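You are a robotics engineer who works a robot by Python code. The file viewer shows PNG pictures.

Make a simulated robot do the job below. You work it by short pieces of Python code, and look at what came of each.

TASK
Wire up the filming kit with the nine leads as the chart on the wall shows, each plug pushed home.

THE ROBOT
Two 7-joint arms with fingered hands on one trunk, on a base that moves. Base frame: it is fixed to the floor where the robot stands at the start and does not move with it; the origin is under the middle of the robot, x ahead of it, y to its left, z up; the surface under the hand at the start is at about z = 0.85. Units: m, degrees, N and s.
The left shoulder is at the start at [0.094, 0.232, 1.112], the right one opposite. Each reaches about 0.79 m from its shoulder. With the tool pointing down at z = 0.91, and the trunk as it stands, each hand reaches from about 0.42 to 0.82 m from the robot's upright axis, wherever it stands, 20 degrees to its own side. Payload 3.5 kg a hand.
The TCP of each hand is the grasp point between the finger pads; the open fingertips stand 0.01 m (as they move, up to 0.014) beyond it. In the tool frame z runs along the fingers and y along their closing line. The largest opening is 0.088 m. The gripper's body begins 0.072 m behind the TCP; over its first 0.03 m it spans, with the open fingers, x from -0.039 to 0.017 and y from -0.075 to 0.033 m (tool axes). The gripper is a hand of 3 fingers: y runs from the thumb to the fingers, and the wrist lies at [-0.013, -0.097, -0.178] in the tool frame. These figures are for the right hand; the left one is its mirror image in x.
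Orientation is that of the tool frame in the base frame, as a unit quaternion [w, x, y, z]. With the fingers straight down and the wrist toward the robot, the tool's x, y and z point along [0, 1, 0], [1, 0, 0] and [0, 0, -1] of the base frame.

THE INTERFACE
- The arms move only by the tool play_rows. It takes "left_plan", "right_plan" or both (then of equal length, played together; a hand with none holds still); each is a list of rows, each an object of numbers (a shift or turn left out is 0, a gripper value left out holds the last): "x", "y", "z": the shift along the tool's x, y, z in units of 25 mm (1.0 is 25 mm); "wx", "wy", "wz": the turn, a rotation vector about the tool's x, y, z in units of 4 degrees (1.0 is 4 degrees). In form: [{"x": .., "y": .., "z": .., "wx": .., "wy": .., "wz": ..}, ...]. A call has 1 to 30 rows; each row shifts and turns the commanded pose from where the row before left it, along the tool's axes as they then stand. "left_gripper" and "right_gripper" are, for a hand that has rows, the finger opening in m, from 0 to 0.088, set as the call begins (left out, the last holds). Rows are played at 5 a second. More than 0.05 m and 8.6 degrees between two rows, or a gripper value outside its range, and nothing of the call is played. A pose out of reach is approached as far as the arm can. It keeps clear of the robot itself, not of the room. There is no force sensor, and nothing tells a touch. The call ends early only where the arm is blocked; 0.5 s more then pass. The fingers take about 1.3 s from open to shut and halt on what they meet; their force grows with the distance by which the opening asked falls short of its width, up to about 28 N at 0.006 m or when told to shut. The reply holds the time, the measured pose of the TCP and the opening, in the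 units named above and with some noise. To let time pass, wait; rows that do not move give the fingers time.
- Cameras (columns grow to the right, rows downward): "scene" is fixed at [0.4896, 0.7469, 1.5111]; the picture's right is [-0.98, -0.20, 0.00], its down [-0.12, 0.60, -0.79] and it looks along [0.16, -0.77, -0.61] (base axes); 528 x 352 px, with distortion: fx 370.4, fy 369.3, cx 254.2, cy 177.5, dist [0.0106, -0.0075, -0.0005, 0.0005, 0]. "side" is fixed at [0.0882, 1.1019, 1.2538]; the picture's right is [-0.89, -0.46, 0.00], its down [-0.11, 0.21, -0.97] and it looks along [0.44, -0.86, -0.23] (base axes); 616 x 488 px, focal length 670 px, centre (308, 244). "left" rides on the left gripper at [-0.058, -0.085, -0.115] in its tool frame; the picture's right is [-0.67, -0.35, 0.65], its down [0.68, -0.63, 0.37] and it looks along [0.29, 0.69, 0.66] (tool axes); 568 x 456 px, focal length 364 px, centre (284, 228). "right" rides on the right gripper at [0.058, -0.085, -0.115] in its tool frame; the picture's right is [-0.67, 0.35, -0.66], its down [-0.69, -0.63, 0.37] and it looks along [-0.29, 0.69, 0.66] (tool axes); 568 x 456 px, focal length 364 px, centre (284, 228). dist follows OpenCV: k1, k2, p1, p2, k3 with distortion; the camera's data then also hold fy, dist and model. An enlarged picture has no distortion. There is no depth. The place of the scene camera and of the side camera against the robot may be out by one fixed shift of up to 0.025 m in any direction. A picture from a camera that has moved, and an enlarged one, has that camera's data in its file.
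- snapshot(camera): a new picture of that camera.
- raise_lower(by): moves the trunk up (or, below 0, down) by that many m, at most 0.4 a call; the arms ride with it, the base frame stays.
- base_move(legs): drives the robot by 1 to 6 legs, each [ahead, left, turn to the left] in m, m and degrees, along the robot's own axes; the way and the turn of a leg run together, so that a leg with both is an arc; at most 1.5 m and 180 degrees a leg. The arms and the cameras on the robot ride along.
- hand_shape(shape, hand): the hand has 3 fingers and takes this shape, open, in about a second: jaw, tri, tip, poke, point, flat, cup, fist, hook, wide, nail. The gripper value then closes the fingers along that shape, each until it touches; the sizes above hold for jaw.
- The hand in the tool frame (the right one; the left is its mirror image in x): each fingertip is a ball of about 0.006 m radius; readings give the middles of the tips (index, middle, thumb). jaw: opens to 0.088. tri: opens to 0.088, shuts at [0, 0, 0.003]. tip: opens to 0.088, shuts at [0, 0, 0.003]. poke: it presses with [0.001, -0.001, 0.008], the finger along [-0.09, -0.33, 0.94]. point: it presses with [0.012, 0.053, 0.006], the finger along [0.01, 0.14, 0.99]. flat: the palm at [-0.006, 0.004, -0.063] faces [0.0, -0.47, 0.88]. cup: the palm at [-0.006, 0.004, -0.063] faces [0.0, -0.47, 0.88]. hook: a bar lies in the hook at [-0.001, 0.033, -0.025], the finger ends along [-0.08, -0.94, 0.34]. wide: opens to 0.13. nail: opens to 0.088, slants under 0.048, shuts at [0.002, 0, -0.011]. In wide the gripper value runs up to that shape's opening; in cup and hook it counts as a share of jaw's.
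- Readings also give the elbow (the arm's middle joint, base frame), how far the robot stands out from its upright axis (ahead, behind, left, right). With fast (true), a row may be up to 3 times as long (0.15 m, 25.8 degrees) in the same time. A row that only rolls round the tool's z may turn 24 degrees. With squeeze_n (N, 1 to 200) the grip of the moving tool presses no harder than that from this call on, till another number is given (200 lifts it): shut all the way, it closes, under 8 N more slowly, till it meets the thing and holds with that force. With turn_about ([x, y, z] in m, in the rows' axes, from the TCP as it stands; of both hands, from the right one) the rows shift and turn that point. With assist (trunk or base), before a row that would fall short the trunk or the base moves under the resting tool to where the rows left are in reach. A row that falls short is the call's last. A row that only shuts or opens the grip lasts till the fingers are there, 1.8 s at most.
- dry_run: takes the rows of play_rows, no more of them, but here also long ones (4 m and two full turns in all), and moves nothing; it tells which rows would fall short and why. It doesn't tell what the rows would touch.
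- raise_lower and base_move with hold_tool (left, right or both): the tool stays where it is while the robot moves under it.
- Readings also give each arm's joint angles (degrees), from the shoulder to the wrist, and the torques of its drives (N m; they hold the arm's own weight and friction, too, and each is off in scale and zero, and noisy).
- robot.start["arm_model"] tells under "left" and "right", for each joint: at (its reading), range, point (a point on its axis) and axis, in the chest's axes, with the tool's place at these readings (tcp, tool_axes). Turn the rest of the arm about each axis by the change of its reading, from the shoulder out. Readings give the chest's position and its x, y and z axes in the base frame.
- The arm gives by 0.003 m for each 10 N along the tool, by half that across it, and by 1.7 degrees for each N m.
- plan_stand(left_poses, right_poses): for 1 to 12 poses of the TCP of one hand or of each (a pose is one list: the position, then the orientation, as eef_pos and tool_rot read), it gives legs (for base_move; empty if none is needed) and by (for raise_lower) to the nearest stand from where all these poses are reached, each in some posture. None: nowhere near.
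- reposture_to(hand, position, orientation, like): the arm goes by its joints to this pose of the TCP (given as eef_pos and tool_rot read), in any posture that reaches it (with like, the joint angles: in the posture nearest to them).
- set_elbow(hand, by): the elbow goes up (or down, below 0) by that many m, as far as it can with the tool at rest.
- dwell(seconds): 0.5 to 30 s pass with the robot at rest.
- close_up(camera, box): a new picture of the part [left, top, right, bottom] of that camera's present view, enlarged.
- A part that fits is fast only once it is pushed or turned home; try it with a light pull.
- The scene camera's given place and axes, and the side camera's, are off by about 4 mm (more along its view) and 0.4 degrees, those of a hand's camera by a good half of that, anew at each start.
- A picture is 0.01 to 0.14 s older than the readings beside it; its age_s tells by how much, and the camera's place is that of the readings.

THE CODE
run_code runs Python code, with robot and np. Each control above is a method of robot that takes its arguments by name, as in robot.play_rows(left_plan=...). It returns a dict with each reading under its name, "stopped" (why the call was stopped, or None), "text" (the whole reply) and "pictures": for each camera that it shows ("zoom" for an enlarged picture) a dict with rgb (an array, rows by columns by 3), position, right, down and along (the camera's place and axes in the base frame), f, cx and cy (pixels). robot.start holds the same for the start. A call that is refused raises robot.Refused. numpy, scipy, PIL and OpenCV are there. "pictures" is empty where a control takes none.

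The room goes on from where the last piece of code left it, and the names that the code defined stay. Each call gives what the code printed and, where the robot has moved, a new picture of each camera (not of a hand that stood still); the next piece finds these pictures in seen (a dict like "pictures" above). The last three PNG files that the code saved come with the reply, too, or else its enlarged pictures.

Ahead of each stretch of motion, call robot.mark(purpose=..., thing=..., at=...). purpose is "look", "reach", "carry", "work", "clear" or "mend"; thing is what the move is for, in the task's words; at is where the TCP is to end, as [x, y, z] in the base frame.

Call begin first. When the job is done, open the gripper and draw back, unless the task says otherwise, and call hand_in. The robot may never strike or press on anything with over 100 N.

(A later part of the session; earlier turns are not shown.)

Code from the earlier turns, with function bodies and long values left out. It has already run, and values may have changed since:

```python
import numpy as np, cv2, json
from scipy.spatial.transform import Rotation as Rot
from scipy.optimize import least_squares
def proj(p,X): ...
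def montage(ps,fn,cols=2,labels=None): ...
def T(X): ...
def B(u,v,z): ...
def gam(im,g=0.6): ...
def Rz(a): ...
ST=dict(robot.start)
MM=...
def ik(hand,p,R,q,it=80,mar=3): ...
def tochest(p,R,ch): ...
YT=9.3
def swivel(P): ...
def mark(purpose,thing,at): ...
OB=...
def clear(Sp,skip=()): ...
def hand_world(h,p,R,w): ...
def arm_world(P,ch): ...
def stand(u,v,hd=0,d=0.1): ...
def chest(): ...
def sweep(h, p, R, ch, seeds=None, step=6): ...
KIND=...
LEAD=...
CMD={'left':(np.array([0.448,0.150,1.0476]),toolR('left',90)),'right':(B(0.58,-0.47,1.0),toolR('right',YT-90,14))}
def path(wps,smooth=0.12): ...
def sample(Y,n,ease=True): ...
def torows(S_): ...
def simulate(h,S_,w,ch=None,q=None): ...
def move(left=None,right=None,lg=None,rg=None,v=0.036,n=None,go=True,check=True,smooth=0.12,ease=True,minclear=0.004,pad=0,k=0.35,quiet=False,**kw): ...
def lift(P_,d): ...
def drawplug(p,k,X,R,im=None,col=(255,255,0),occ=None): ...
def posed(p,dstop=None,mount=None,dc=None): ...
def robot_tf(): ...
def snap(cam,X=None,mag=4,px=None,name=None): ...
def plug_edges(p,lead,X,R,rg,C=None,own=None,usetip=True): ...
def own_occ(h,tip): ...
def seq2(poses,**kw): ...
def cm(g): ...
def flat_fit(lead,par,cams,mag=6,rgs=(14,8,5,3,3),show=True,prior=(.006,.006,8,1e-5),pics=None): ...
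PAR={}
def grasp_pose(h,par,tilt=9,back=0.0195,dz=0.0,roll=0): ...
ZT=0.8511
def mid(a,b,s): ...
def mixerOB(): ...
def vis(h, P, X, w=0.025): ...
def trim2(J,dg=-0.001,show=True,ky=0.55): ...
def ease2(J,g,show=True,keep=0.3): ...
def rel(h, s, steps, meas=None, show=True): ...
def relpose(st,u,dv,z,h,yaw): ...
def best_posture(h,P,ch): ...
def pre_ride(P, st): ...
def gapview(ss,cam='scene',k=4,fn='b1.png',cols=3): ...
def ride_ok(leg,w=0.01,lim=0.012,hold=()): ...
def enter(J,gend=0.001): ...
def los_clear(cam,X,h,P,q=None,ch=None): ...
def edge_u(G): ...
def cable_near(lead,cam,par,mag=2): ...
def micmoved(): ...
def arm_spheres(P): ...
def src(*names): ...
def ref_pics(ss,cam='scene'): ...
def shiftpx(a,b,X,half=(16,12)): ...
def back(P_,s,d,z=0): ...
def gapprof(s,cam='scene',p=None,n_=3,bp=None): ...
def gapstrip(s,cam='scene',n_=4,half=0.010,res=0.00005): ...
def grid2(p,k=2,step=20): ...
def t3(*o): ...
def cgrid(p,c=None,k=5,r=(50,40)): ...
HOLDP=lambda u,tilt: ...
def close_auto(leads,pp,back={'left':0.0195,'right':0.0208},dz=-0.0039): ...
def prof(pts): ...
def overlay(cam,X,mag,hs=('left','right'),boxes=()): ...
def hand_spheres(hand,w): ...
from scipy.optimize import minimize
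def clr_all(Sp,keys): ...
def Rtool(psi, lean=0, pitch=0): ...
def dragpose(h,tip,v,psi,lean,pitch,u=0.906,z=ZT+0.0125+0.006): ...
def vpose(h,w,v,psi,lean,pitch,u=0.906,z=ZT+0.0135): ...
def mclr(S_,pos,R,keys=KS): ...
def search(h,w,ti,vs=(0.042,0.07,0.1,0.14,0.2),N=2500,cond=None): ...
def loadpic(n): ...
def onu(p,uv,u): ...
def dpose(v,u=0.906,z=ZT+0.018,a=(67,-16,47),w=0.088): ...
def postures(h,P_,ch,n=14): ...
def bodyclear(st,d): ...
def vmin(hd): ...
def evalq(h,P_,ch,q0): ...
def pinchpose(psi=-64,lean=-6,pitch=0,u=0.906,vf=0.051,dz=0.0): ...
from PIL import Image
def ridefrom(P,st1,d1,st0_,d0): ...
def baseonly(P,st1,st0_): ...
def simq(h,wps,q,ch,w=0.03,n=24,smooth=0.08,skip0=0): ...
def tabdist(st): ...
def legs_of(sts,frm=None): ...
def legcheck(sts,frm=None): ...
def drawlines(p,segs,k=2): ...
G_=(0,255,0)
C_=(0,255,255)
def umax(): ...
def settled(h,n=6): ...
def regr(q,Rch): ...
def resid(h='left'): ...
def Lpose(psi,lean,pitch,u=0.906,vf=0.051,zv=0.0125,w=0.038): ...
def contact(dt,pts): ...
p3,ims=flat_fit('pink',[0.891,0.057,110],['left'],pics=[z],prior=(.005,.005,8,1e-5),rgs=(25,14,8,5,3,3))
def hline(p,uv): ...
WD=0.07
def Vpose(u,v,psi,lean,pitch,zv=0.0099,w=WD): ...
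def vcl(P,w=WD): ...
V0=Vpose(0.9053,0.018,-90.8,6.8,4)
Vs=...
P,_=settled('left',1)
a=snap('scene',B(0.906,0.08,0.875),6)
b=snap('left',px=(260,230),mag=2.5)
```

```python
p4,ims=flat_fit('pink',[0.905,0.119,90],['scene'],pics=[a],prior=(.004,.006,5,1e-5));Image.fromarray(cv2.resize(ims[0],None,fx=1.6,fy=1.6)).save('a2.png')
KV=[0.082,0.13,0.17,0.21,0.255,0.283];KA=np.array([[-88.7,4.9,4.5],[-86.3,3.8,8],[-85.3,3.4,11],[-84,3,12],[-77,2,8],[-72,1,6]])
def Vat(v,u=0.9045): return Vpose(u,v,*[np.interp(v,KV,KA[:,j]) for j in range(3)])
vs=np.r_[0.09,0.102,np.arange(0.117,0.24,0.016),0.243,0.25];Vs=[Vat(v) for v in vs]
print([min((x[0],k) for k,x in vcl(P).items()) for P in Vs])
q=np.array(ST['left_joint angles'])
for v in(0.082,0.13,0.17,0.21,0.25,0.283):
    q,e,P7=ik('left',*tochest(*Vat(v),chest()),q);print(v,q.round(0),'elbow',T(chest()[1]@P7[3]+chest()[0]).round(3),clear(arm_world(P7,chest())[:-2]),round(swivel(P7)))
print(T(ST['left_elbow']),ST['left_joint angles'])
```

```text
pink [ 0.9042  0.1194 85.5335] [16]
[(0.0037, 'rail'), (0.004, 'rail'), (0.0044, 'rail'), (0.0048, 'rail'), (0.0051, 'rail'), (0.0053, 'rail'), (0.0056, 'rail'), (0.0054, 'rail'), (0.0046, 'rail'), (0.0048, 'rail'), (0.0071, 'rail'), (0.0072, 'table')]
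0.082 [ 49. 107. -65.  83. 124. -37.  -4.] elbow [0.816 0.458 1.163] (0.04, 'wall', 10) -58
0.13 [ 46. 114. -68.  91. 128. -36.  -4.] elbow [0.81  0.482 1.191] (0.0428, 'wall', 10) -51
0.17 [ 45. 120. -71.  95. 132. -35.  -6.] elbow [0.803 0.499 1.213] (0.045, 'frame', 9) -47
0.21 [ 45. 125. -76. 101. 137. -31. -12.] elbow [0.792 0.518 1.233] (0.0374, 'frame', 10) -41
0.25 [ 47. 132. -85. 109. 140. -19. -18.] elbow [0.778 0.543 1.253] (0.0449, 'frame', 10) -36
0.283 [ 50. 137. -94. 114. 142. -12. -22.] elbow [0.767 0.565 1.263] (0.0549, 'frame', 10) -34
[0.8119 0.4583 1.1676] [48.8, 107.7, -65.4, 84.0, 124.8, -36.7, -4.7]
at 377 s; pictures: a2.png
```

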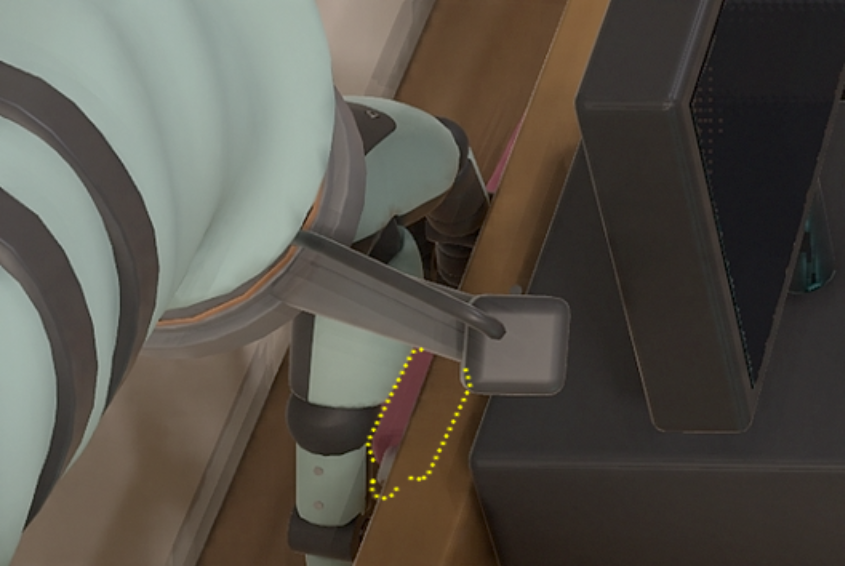

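```python
KA=np.array([[-88.7,4.9,4.5],[-86,3.8,11],[-84.5,3.4,17],[-83.5,3.2,19],[-76,2,19],[-70,1,19]])
q=np.array(ST['left_joint angles'])
for v in(0.082,0.11,0.13,0.15,0.17,0.19,0.21,0.23,0.25,0.283):
    q,e,P7=ik('left',*tochest(*Vat(v),chest()),q);print(v,q.round(0),'elbow',T(chest()[1]@P7[3]+chest()[0]).round(3),clear(arm_world(P7,chest())[:-2]),round(swivel(P7)),min((x[0],k) for k,x in vcl(Vat(v)).items()))
for tl in(6,-10):
    P1=grasp_pose('left',(0.902,0.325,88),tl,0.0195,roll=-8);print(clr_all(hand_world('left',*P1,0.028),['wall','rail','frame','table','screen','mon']))
    simq('left',[Vat(0.283),lift(Vat(0.28),0.04),lift(mid(Vat(0.283),P1,0.6),0.07),lift(P1,0.05),P1],q,chest(),0.03)
```

```text
0.082 [ 49. 107. -65.  83. 124. -37.  -4.] elbow [0.816 0.458 1.163] (0.04, 'wall', 10) -58 (0.0035, 'rail')
0.11 [ 48. 110. -66.  87. 125. -40.  -1.] elbow [0.814 0.47  1.177] (0.0415, 'wall', 10) -55 (0.0043, 'rail')
0.13 [ 48. 113. -67.  89. 127. -42.   1.] elbow [0.812 0.478 1.186] (0.0424, 'wall', 10) -54 (0.005, 'rail')
0.15 [ 47. 115. -67.  91. 128. -45.   2.] elbow [0.809 0.484 1.194] (0.0432, 'wall', 10) -52 (0.0055, 'rail')
0.17 [ 47. 117. -68.  92. 129. -47.   3.] elbow [0.807 0.49  1.202] (0.0439, 'wall', 10) -51 (0.0059, 'rail')
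0.19 [ 46. 120. -70.  95. 131. -46.   1.] elbow [0.802 0.5   1.213] (0.0454, 'wall', 10) -48 (0.0061, 'rail')
0.21 [ 45. 123. -72.  97. 133. -44.  -0.] elbow [0.798 0.508 1.223] (0.0437, 'frame', 10) -46 (0.006, 'rail')
0.23 [ 45. 126. -74. 100. 134. -41.   0.] elbow [0.791 0.518 1.235] (0.0398, 'frame', 10) -43 (0.005, 'rail')
0.25 [ 44. 129. -77. 103. 135. -38.   0.] elbow [0.784 0.527 1.246] (0.0394, 'frame', 10) -40 (0.0072, 'table')
0.283 [ 43. 133. -81. 108. 136. -33.   2.] elbow [0.772 0.541 1.262] (0.0454, 'frame', 10) -36 (0.0074, 'table')
{'wall': (0.008, 6), 'rail': (0.0009, 33), 'frame': (0.0858, 6), 'table': (0.0017, 24), 'screen': (0.0313, 51), 'mon': (0.0643, 51)}
  left: hand (0.0009, 'rail', 33, 24) arm (0.0239, 'frame', 12, 0) joint margin (1, 2, 9) ikerr 0.0001 end [  8. 129. -44. 122.  78. -70. 152.] sw -31
{'wall': (0.0072, 6), 'rail': (0.0158, 24), 'frame': (0.0677, 43), 'table': (0.0013, 24), 'screen': (0.0684, 51), 'mon': (0.1016, 50)}
  left: hand (0.0048, 'wall', 6, 16) arm (0.0239, 'frame', 12, 0) joint margin (1, 2, 9) ikerr 0.0002 end [ 44. 129. -82. 129.  54. -64. 164.] sw -37
at 377 s; pictures: none, as the robot has not moved
```

```python
CMD['left']=(CMD['left'][0]+B(-0.0008,0,0),CMD['left'][1])
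Vs=[Vat(v) for v in vs]
mark('work','pink plug',Vs[-1][0])
pl=torows([CMD['left']]+Vs);print(robot.dry_run(left_plan=pl)['text'].split('\n')[0])
r=seq2({'left':Vs})
P,_=settled('left',1);print('pic',(T(P[0]-Vs[-1][0])*1000).round(1),ST['left_fingertips'],resid(),ST['left_joint angles'],T(ST['left_elbow']),ST['stands out'])
b=snap('left',B(0.903,0.27,0.857),2.5)
Image.fromarray(cv2.resize(gam(b['rgb']),None,fx=1.6,fy=1.6)).save('a1.png')
```

```text
every row is in reach
left reading minus command mm [ 0.4 -1.2  0.2] deg 0.25 w 0.0709 force [3.6 6.6 4.6]
pic [-0.3  0.   0.4] [[-0.0049, 0.0407, 0.0035], [0.0085, 0.0395, 0.0043], [0.0005, -0.0421, 0.0029]] [-0.08 -0.79 -1.33  0.12] [43.5, 129.4, -76.6, 103.6, 135.9, -37.1, -1.1] [0.7808 0.528  1.2484] [0.609, 0.256, 0.657, 0.584]
at 380 s; pictures: scene, left, side, a1.png
```

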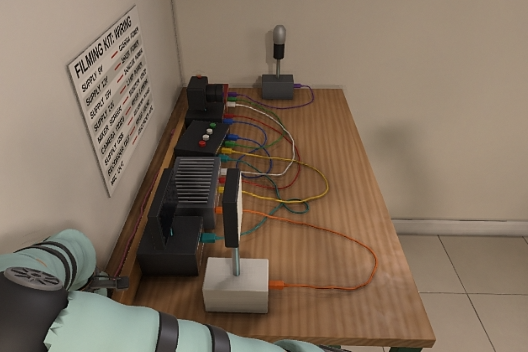

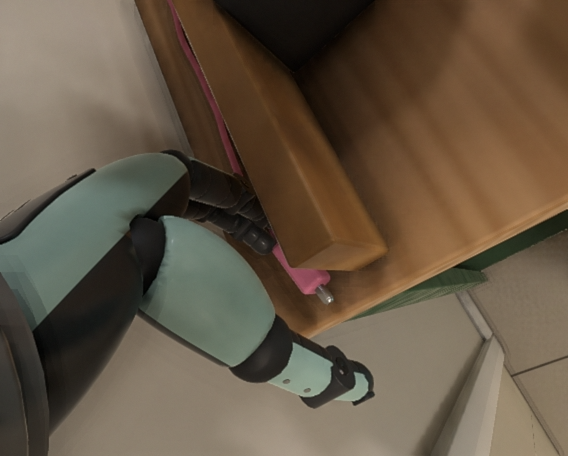

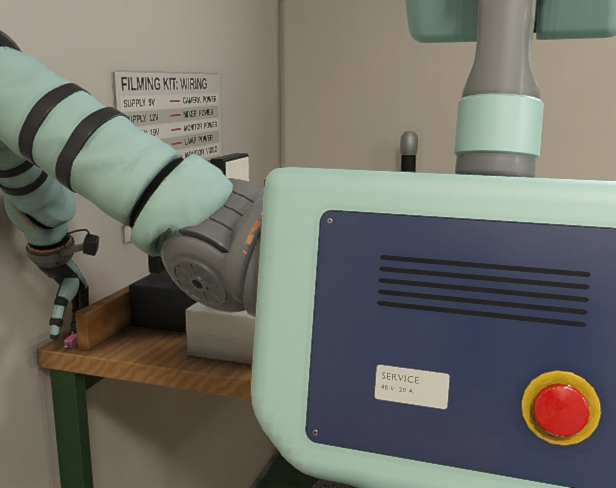

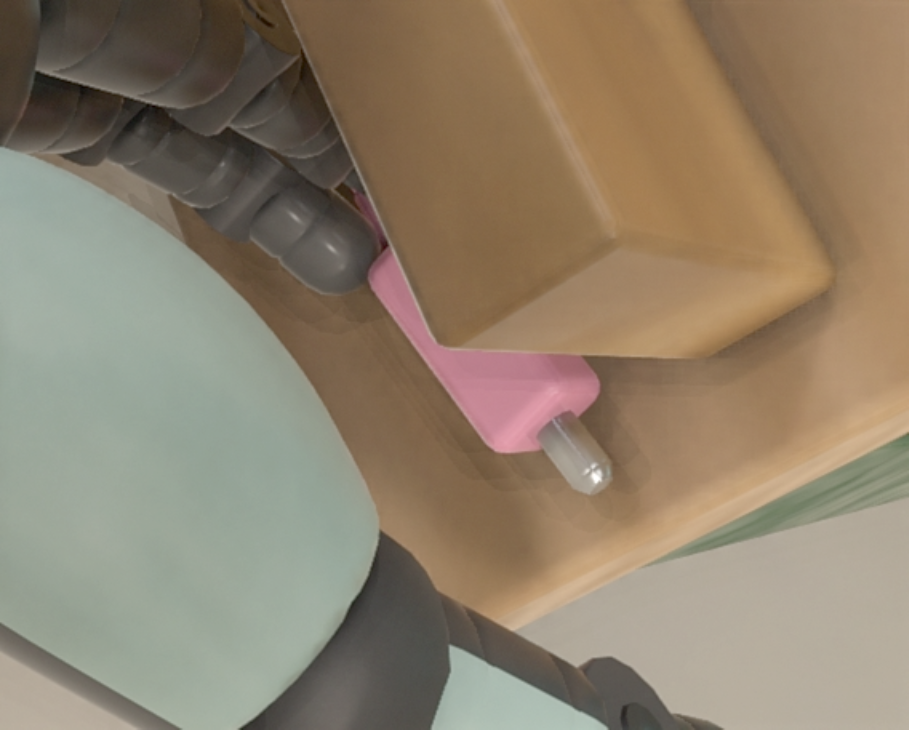

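```python
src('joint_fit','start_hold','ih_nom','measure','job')
def fit6(lead,X0,R0,pics,prior=(.004,.004,.003,8,8,8),rgs=(25,14,8,5,3,3),own=True):
    k=KIND[LEAD[lead]];Q=[posed(p) for p in pics];pr=np.array(prior);z=np.zeros(6)
    f6=lambda z:(X0+z[:3]*pr[:3],R0@Rot.from_rotvec(np.radians(z[3:]*pr[3:])).as_matrix())
    for rg in rgs:
        X,R=f6(z);D=[plug_edges(q,lead,X,R,rg if q['cam'] in('left','right') else max(2.5,rg*.6),None,own_occ(q['cam'],ST[q['cam']+'_fingertips'][2]) if own and q['cam'] in('left','right') else None,False) for q in Q]
        def f(z):
            X,R=f6(z);r=np.concatenate([np.zeros(0)]+[np.sum((np.atleast_2d(proj(q,d[0]@R.T+X))-d[1])*d[2],1)*(1 if q['cam'] in('left','right') else .5) for q,d in zip(Q,D) if len(d[0])]);c=max(1.5,rg/3)
            return np.r_[np.sign(r)*c*np.sqrt(np.log1p((r/c)**2)),z]
        z=least_squares(f,z).x
    X,R=f6(z);d=T(R[:,0]);print(lead,'front',T(X).round(4),'yaw',round(np.degrees(np.arctan2(d[1],d[0])),1),'nose up',round(np.degrees(np.arcsin(d[2])),1),'roll',round(np.degrees(np.arctan2(R[2,1],R[2,2])),1),[len(d_[0]) for d_ in D])
    return (X,R),[drawplug(q,k,X,R) for q in Q]
def ppose(u,v,z,yaw,up_=0,roll=0): return B(u,v,z),Rz(yaw+YT)@Rot.from_euler('y',-up_,degrees=True).as_matrix()@Rot.from_euler('x',roll,degrees=True).as_matrix()
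b=snap('left',B(0.903,0.275,0.862),4);c=snap('side',B(0.903,0.275,0.865),6)
PP,ims=fit6('pink',*ppose(0.903,0.284,ZT+0.013,90,14),[b,c]);montage([cv2.resize(i,None,fx=1.5,fy=1.5) for i in ims],'a1.png',2)
```

```text
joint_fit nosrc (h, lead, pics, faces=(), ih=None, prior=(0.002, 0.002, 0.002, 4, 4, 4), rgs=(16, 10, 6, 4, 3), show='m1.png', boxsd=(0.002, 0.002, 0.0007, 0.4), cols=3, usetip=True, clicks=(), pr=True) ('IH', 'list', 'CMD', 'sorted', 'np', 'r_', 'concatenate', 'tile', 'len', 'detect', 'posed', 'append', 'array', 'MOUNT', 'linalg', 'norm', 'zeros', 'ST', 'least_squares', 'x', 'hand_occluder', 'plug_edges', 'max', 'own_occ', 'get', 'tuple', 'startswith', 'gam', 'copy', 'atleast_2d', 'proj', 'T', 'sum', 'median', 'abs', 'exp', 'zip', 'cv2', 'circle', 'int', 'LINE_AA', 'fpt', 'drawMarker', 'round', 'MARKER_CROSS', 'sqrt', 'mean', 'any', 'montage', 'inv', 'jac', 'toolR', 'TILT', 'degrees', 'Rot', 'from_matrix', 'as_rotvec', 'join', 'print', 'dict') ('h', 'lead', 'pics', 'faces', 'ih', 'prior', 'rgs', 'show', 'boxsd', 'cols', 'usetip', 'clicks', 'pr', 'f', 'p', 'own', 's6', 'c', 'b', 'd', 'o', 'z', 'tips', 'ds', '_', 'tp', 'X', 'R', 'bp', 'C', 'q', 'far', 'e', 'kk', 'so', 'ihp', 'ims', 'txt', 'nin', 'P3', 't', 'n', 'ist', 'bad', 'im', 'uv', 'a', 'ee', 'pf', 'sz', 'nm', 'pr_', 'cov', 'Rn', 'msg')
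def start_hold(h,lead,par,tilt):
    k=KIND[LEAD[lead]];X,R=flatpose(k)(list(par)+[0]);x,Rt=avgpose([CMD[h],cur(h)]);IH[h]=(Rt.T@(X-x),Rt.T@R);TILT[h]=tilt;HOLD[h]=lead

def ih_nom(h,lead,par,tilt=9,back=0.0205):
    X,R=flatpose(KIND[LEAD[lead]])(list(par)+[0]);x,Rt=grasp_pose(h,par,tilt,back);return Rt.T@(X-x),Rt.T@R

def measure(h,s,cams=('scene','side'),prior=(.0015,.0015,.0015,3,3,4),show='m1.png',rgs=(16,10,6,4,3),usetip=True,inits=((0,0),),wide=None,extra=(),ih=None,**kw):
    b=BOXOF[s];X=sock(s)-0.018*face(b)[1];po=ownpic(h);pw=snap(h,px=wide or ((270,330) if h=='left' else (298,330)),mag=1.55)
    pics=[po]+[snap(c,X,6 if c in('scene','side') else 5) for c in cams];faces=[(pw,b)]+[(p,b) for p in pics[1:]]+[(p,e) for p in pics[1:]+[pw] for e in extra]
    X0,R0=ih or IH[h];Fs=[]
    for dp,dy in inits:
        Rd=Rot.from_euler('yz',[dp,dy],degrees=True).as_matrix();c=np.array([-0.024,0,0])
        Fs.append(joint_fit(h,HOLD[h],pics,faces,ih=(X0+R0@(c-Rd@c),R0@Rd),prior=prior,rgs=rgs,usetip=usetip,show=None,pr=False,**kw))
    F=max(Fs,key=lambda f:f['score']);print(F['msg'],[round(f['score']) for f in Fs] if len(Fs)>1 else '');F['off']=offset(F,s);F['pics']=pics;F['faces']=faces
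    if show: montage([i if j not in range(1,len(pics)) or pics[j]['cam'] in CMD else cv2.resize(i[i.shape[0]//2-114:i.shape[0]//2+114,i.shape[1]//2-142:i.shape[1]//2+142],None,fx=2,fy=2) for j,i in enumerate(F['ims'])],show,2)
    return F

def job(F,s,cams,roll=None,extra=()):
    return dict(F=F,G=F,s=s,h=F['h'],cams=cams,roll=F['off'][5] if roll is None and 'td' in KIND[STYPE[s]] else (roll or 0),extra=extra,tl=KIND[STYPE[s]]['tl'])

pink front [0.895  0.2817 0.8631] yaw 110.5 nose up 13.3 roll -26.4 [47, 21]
at 380 s; pictures: a1.png
```

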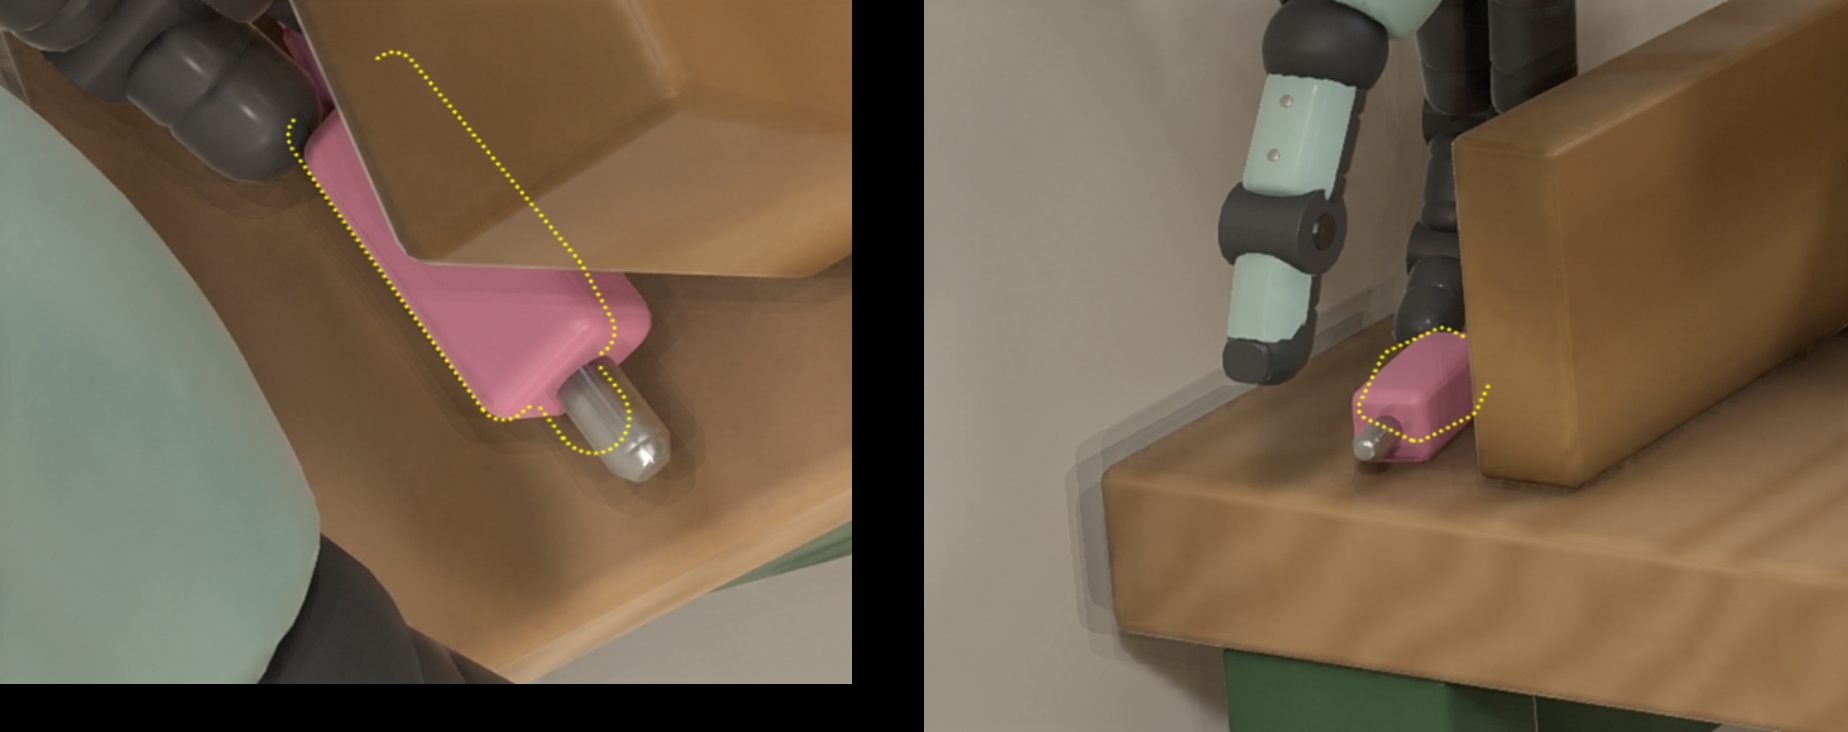

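```python
PP,ims=fit6('pink',*ppose(0.896,0.283,ZT+0.0063,106,0),[b,c],prior=(.004,.004,.001,2,2,8))
def edgesov(p,im,segs):
    q=posed(p)
    for a_,b_,col in segs:
        X=np.array([B(*(np.array(a_)*(1-s)+np.array(b_)*s)) for s in np.linspace(0,1,40)])
        for x,y in proj(q,X):
            if abs(x)<5000 and abs(y)<5000: cv2.circle(im,(int(round(x*16)),int(round(y*16))),14,col,-1,cv2.LINE_AA,4)
    return im
ES=[((0.879,0.2845,ZT),(0.879,0.2845,0.911),G_),((0.86,0.2845,ZT),(0.86,0.2845,0.911),G_),((0.879,0.2845,0.911),(0.879,0.22,0.911),G_),((0.83,0.299,ZT),(0.943,0.299,ZT),C_),((0.943,0.22,ZT),(0.943,0.299,ZT),C_)]
montage([cv2.resize(edgesov(p_,i,ES),None,fx=1.5,fy=1.5) for p_,i in zip((b,c),ims)],'a1.png',2)
```

```text
pink front [0.8944 0.2839 0.86  ] yaw 105.5 nose up 3.0 roll 2.2 [72, 27]
at 380 s; pictures: a1.png
```

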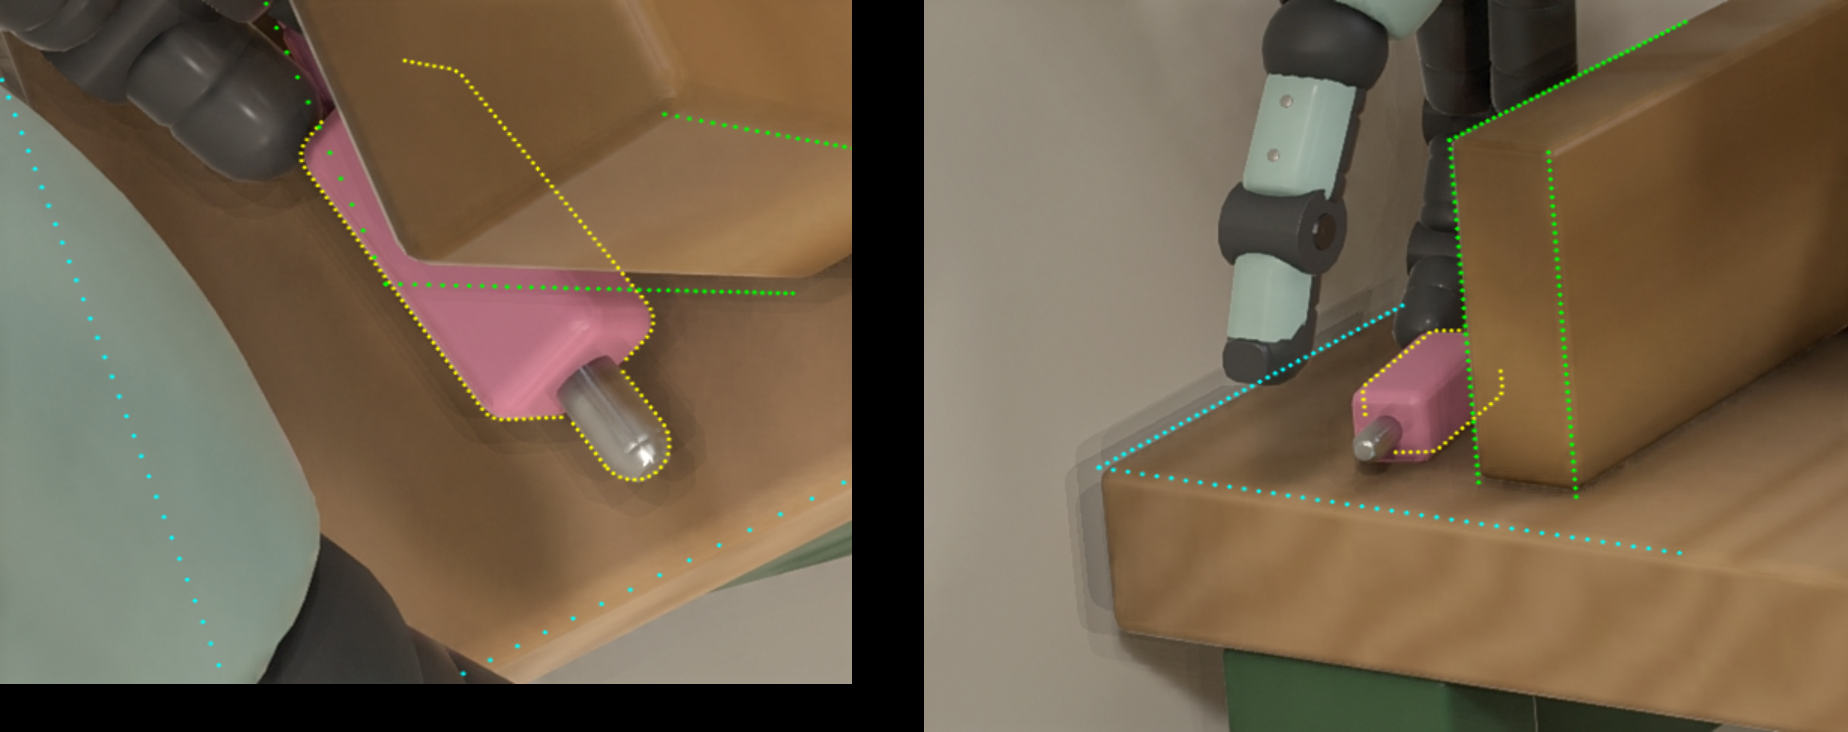

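```python
OB['rail']=(0.860,0.8788,-0.76,0.2835,0.85,0.911)
Ve=[Vpose(0.9045,0.255,-79.5,2.2,21),Vpose(0.9043,0.262,-83,2.8,24),Vpose(0.9041,0.269,-87,3.5,27),Vpose(0.904,0.275,-90,4.2,29),Vpose(0.904,0.279,-91.5,4.5,30),Vpose(0.904,0.2808,-92,4.6,30)]
print([min((x[0],k) for k,x in vcl(P).items()) for P in Ve]);t=simulate('left',Ve,WD);print(t[0])
assert t[2]>0.012
mark('work','pink plug',Ve[-1][0])
r=seq2({'left':Ve+[Ve[-1]]})
P,_=settled('left',1);print('pic',(T(P[0]-Ve[-1][0])*1000).round(1),ST['left_fingertips'],resid(),ST['left_joint angles'],T(ST['left_elbow']),ST['stands out'])
b=snap('left',B(0.903,0.305,0.86),4);c=snap('side',B(0.903,0.305,0.865),6)
PP,ims=fit6('pink',*ppose(0.903,0.3145,ZT+0.0063,92,0),[b,c],prior=(.004,.004,.0007,2,2,8))
montage([cv2.resize(edgesov(p_,i,ES),None,fx=1.5,fy=1.5) for p_,i in zip((b,c),ims)],'a1.png',2)
```

```text
[(0.0066, 'wall'), (0.004, 'wall'), (0.0027, 'wall'), (0.0032, 'rail'), (0.0024, 'rail'), (0.0021, 'rail')]
left: hand (0.0006, 'rail', 21, 5) arm (0.0183, 'wall', 12, 2) joint margin (19, 2, 0) ikerr 0.0002 end [ 44. 128. -74. 100. 137. -53.  -9.] sw -41
left reading minus command mm [ 0.5 -1.6  0.4] deg 0.31 w 0.0713 force [1.8 6.1 3.9]
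pic [-0.5 -0.6 -0.2] [[-0.0049, 0.0407, 0.0035], [0.009, 0.0418, 0.0041], [0.0005, -0.0421, 0.0029]] [-0.08 -0.11 -1.85  0.88] [44.2, 128.5, -74.9, 100.8, 137.3, -52.1, -10.3] [0.7843 0.5255 1.2477] [0.609, 0.256, 0.664, 0.584]
pink front [0.9048 0.3145 0.8592] yaw 86.8 nose up -0.9 roll 1.8 [103, 56]
at 382 s; pictures: scene, left, side, a1.png
```

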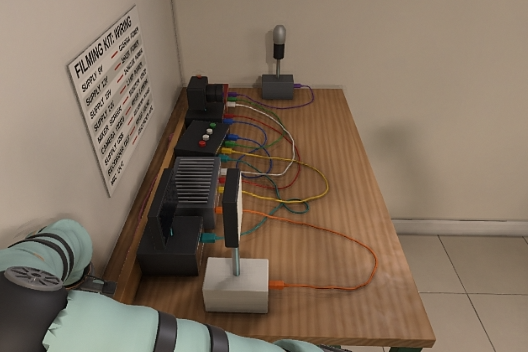

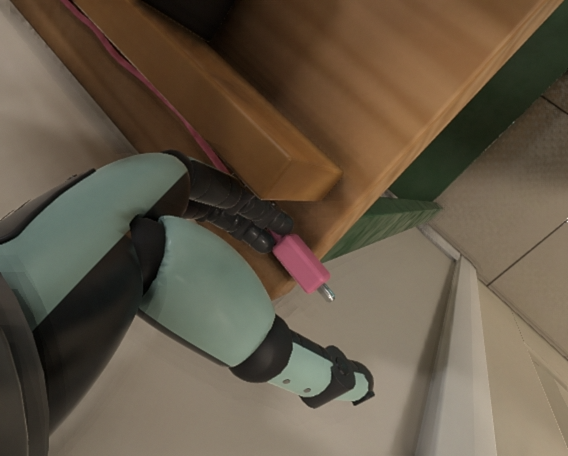

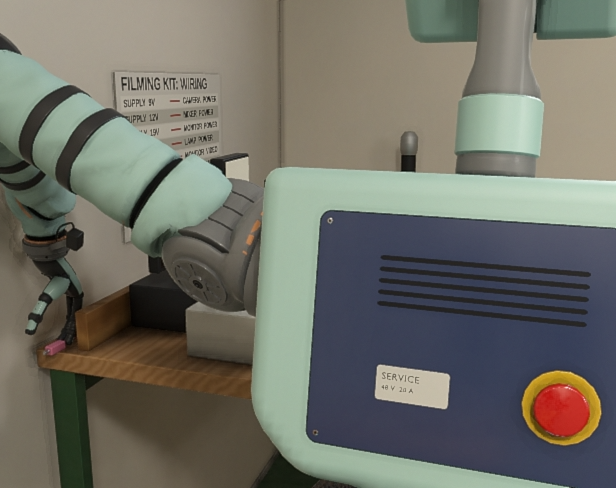

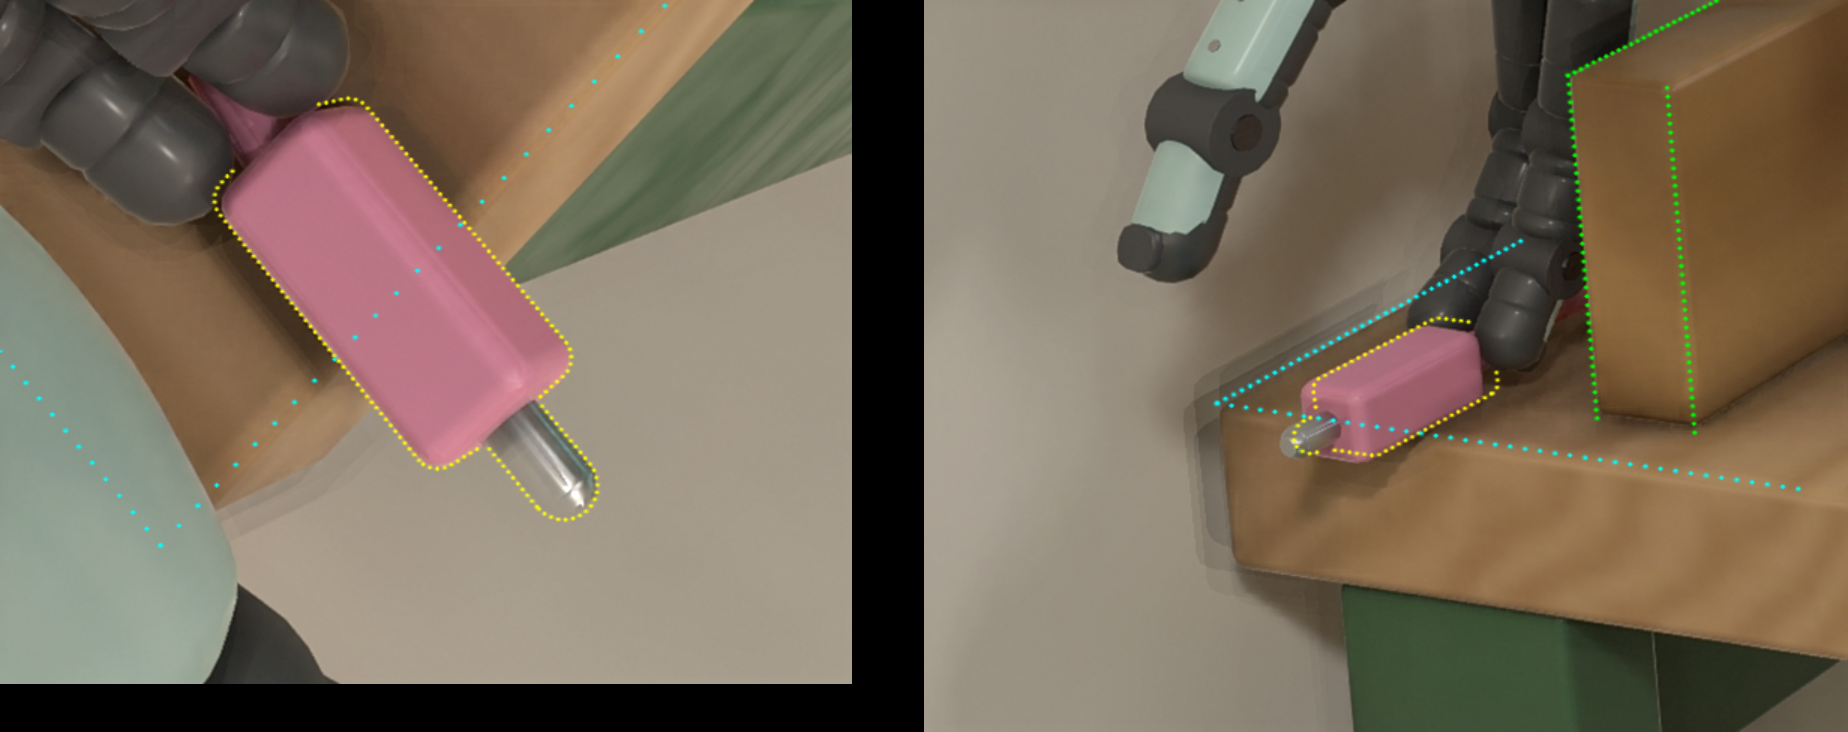

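```python
KM=['wall','rail','frame','table','screen','mon','handle','panel','lamp']
def P1f(par,dy=-7,tilt=3,roll=-4,back=0.0192):
    # pinch about the same body point, hand turned by dy against the plug
    c=np.array(par[:2])-back*np.array([np.cos(np.radians(par[2])),np.sin(np.radians(par[2]))]);y=par[2]+dy
    return grasp_pose('left',(c[0]+back*np.cos(np.radians(y)),c[1]+back*np.sin(np.radians(y)),y),tilt,back,roll=roll,dz=0.0012)
parM=(0.906,0.315,87)
for dy,tl,rl in((-7,3,-4),(-10,4,-4),(-12,5,-3),(-5,2,-4)):
    P1=P1f(parM,dy,tl,rl);print(dy,tl,rl,{k:v for k,v in clr_all(hand_world('left',*P1,0.024),KM).items() if v[0]<0.03})
P1=P1f(parM,-8,3,-4)
for st in(robot_tf(),(0.2,0.6,-90),(0.2,0.63,-70),(0.15,0.62,-60),(0.25,0.64,-45)):
    o=sweep('left',*P1,stand(*st,0.01),step=10);print(np.round(st,2))
    for s,q,Pp in o[::max(1,len(o)//7)]:
        ch=stand(*st,0.01);print('   ',round(s),q.round(0),round(np.minimum(q-MM['left']['lo'],MM['left']['hi']-q).min()),clear(arm_world(Pp,ch))[:2],T(ch[1]@Pp[3]+ch[0]).round(2))
```

```text
-7 3 -4 {'wall': (0.0019, 6), 'rail': (0.0016, 33), 'table': (-0.0009, 24)}
-10 4 -4 {'wall': (0.0019, 6), 'rail': (0.0022, 33), 'table': (-0.0007, 24)}
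-12 5 -3 {'wall': (0.0014, 6), 'rail': (0.0023, 33), 'table': (-0.0002, 24)}
-5 2 -4 {'wall': (0.0019, 6), 'rail': (0.0014, 32), 'table': (-0.001, 24)}
[  0.29   0.6  -90.4 ]
    17 [ -0. 140. -46. 122.  67. -43. 147.] 7 (0.1013, 'screen') [0.74 0.45 1.28]
    25 [ 10. 136. -51. 122.  69. -49. 143.] 11 (0.1036, 'screen') [0.75 0.47 1.27]
    31 [ 21. 133. -58. 122.  70. -55. 140.] 14 (0.1042, 'frame') [0.77 0.49 1.26]
    37 [ 33. 130. -66. 123.  71. -60. 138.] 17 (0.0968, 'frame') [0.78 0.51 1.25]
    42 [ 44. 129. -75. 123.  71. -64. 136.] 18 (0.0927, 'frame') [0.78 0.52 1.24]
    46 [ 56. 128. -84. 123.  71. -67. 135.] 19 (0.0908, 'frame') [0.79 0.53 1.22]
    50 [ 67. 128. -92. 123.  71. -71. 133.] 19 (0.0891, 'frame') [0.79 0.54 1.21]
    55 [  78.  129. -101.  123.   71.  -75.  132.] 18 (0.088, 'frame') [0.8  0.55 1.2 ]
    59 [  90.  130. -110.  123.   71.  -78.  130.] 17 (0.0853, 'wall') [0.8  0.56 1.18]
    65 [ 101.  132. -118.  123.   71.  -82.  129.] 15 (0.0804, 'handle') [0.8  0.57 1.17]
    71 [ 113.  134. -126.  122.   71.  -87.  127.] 13 (0.0695, 'handle') [0.81 0.58 1.14]
    78 [ 124.  138. -132.  122.   70.  -93.  124.] 9 (0.0538, 'handle') [0.8  0.59 1.12]
    87 [ 135.  143. -137.  121.   70. -100.  121.] 4 (0.0384, 'handle') [0.8  0.6  1.08]
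[  0.2   0.6 -90. ]
    0 [-24. 142. -40. 101.  69. -18. 135.] 5 (0.0783, 'panel') [0.65 0.4  1.26]
    16 [ -5. 133. -46. 102.  75. -32. 125.] 14 (0.1001, 'panel') [0.68 0.46 1.25]
    29 [ 18. 127. -60. 103.  76. -43. 120.] 20 (0.1041, 'panel') [0.69 0.49 1.24]
    39 [ 42. 125. -76. 104.  75. -50. 117.] 22 (0.1063, 'panel') [0.71 0.52 1.22]
    47 [ 65. 124. -94. 104.  74. -56. 115.] 23 (0.1079, 'panel') [0.71 0.53 1.2 ]
    55 [  88.  126. -112.  103.   72.  -62.  113.] 21 (0.1094, 'panel') [0.72 0.55 1.18]
    66 [ 112.  130. -127.  103.   71.  -70.  109.] 17 (0.1107, 'panel') [0.72 0.57 1.15]
    83 [ 135.  138. -138.  101.   68.  -82.  104.] 9 (0.1052, 'handle') [0.72 0.59 1.1 ]
[  0.2    0.63 -70.  ]
    -176 [  49.   22.   38.   88.   13. -113.   56.] 45 (0.0906, 'lamp') [0.61 0.47 0.87]
    -141 [ 67.   7.  65.  89. -19. -93.  26.] 30 (0.0453, 'table') [0.55 0.39 0.91]
    -107 [ 90.   3.  96.  90. -46. -67.   1.] 26 (0.0307, 'panel') [0.51 0.33 1.01]
    -70 [112.  12. 127.  89. -72. -36. -19.] 20 (0.0222, 'panel') [0.53 0.32 1.12]
    52 [ 112.   86. -128.   89.   82.  -66.  117.] 19 (0.1102, 'frame') [0.74 0.56 1.18]
    70 [ 79.  89. -81.  90.  79. -81. 114.] 54 (0.0905, 'handle') [0.75 0.59 1.12]
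    93 [ 47.  80. -35.  88.  73. -98. 109.] 56 (0.0751, 'handle') [0.76 0.6  1.05]
    134 [  37.   53.    4.   88.   54. -118.   94.] 46 (0.1022, 'rail') [0.71 0.57 0.93]
    175 [  46.   27.   32.   88.   21. -117.   64.] 47 (0.0959, 'lamp') [0.63 0.49 0.87]
[  0.15   0.62 -60.  ]
    -175 [ 61.  22.  32.  67.   5. -99.  52.] 45 (0.0955, 'panel') [0.59 0.48 0.92]
    -137 [ 76.   8.  65.  68. -29. -81.  27.] 31 (0.07, 'panel') [0.54 0.42 0.96]
    -100 [ 95.   5. 100.  68. -61. -58.   9.] 28 (0.0479, 'panel') [0.52 0.38 1.04]
    -64 [112.  14. 133.  68. -98. -33.   2.] 14 (0.0491, 'panel') [0.53 0.38 1.12]
    52 [ 104.   69. -116.   68.   88.  -62.  101.] 31 (0.1069, 'panel') [0.69 0.56 1.15]
    84 [ 78.  70. -69.  68.  75. -82.  98.] 66 (0.1098, 'panel') [0.7  0.59 1.07]
    122 [ 59.  55. -23.  67.  55. -99.  87.] 65 (0.1083, 'panel') [0.68 0.58 0.98]
    165 [  57.   32.   15.   67.   23. -103.   65.] 55 (0.1011, 'panel') [0.62 0.52 0.92]
[  0.25   0.64 -45.  ]
    -177 [  68.    2.   13.   65.    2. -104.   66.] 25 (0.1027, 'panel') [0.63 0.53 0.92]
    -150 [ 75. -11.  39.  66. -24. -91.  49.] 12 (0.0953, 'panel') [0.59 0.49 0.94]
    -125 [ 86. -19.  67.  66. -49. -76.  36.] 4 (0.0836, 'panel') [0.55 0.46 0.98]
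    49 [ 112.   41. -117.   66.   94.  -70.  113.] 30 (0.1097, 'handle') [0.74 0.57 1.15]
    80 [ 95.  44. -83.  66.  79. -89. 112.] 60 (0.0816, 'handle') [0.76 0.6  1.09]
    111 [  79.   37.  -50.   66.   62. -105.  105.] 59 (0.0851, 'handle') [0.75 0.6  1.01]
    143 [  69.   23.  -20.   65.   39. -112.   91.] 46 (0.1044, 'rail') [0.71 0.58 0.95]
    173 [  68.    7.    5.   65.   11. -108.   73.] 30 (0.1036, 'rail') [0.65 0.54 0.92]
at 382 s; pictures: none, as the robot has not moved
```

```python
c0=CMD['left'];U1=(c0[0]+B(0,-0.003,0.018),Rtool(-89,4.6,27))
WP=[(B(0.9015,0.309,0.893),Rtool(-62,2,14)),(B(0.9015,0.304,0.889),mid((0,Rtool(-62,2,14)),(0,P1[1]),0.6)[1]),(P1[0]+B(-0.002,0.003,0.022),P1[1])]
S_=sample(path([U1]+WP,0.1)[0],16);q=np.array(ST['left_joint angles'])
for i,P in enumerate(S_):
    w=max(0.024,0.07-0.0135*i);q,e,P7=ik('left',*tochest(*P,chest()),q,mar=1);print(i,q.round(0),clear(hand_world('left',*P,w),('table',))[:2],clear(arm_world(P7,chest()))[:2])
mark('reach','pink plug',P1[0])
r=seq2({'left':[(c0[0]+B(0,-0.002,0.004),c0[1]),mid(c0,U1,0.65),U1]})
b=snap('left',B(0.903,0.305,0.86),4);c=snap('side',B(0.903,0.305,0.865),6)
PP,ims=fit6('pink',*ppose(0.906,0.3145,ZT+0.0063,87,0),[b,c],prior=(.004,.004,.002,2,8,8))
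montage([cv2.resize(edgesov(p_,i,ES),None,fx=1.5,fy=1.5) for p_,i in zip((b,c),ims)],'a1.png',2)
```

```text
0 [ 45. 131. -75. 101. 139. -52.  -9.] (0.0053, 'rail') (0.0202, 'wall')
1 [ 45. 131. -75. 101. 139. -50.  -8.] (0.0064, 'wall') (0.0206, 'wall')
2 [ 45. 132. -76. 102. 139. -47.  -6.] (0.0074, 'wall') (0.0217, 'wall')
3 [ 44. 133. -77. 104. 138. -43.  -3.] (0.0095, 'wall') (0.0239, 'wall')
4 [ 43. 134. -77. 105. 136. -37.   1.] (0.0113, 'wall') (0.0264, 'frame')
5 [ 41. 135. -78. 107. 135. -32.   5.] (0.0135, 'wall') (0.0253, 'frame')
6 [ 38. 136. -77. 109. 132. -26.  11.] (0.011, 'wall') (0.027, 'frame')
7 [ 30. 138. -72. 111. 126. -20.  21.] (0.0086, 'wall') (0.0361, 'frame')
8 [ 17. 140. -65. 113. 119. -12.  33.] (0.0066, 'wall') (0.0475, 'frame')
9 [  0. 145. -58. 115. 115.  -2.  45.] (0.0051, 'wall') (0.0608, 'frame')
10 [ 10. 142. -60. 117.  73. -14.  94.] (0.004, 'wall') (0.0684, 'frame')
11 [ 16. 141. -62. 119.  69. -24. 106.] (0.0033, 'wall') (0.0771, 'frame')
12 [ 18. 139. -61. 121.  67. -32. 116.] (0.0029, 'wall') (0.0863, 'frame')
13 [ 18. 138. -60. 122.  68. -39. 125.] (0.0028, 'wall') (0.0955, 'frame')
14 [ 18. 137. -57. 122.  69. -46. 132.] (0.0031, 'wall') (0.104, 'frame')
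15 [ 17. 136. -56. 123.  71. -50. 137.] (0.0036, 'wall') (0.1095, 'frame')
16 [ 17. 135. -55. 123.  72. -52. 139.] (0.0038, 'wall') (0.1091, 'panel')
left reading minus command mm [ 1.8 -1.7 -0.3] deg 0.3 w 0.0712 force [2.8 4.8 4.6]
pink front [0.9039 0.3145 0.8585] yaw 90.9 nose up -1.3 roll 2.4 [99, 48]
at 383 s; pictures: scene, left, side, a1.png
```

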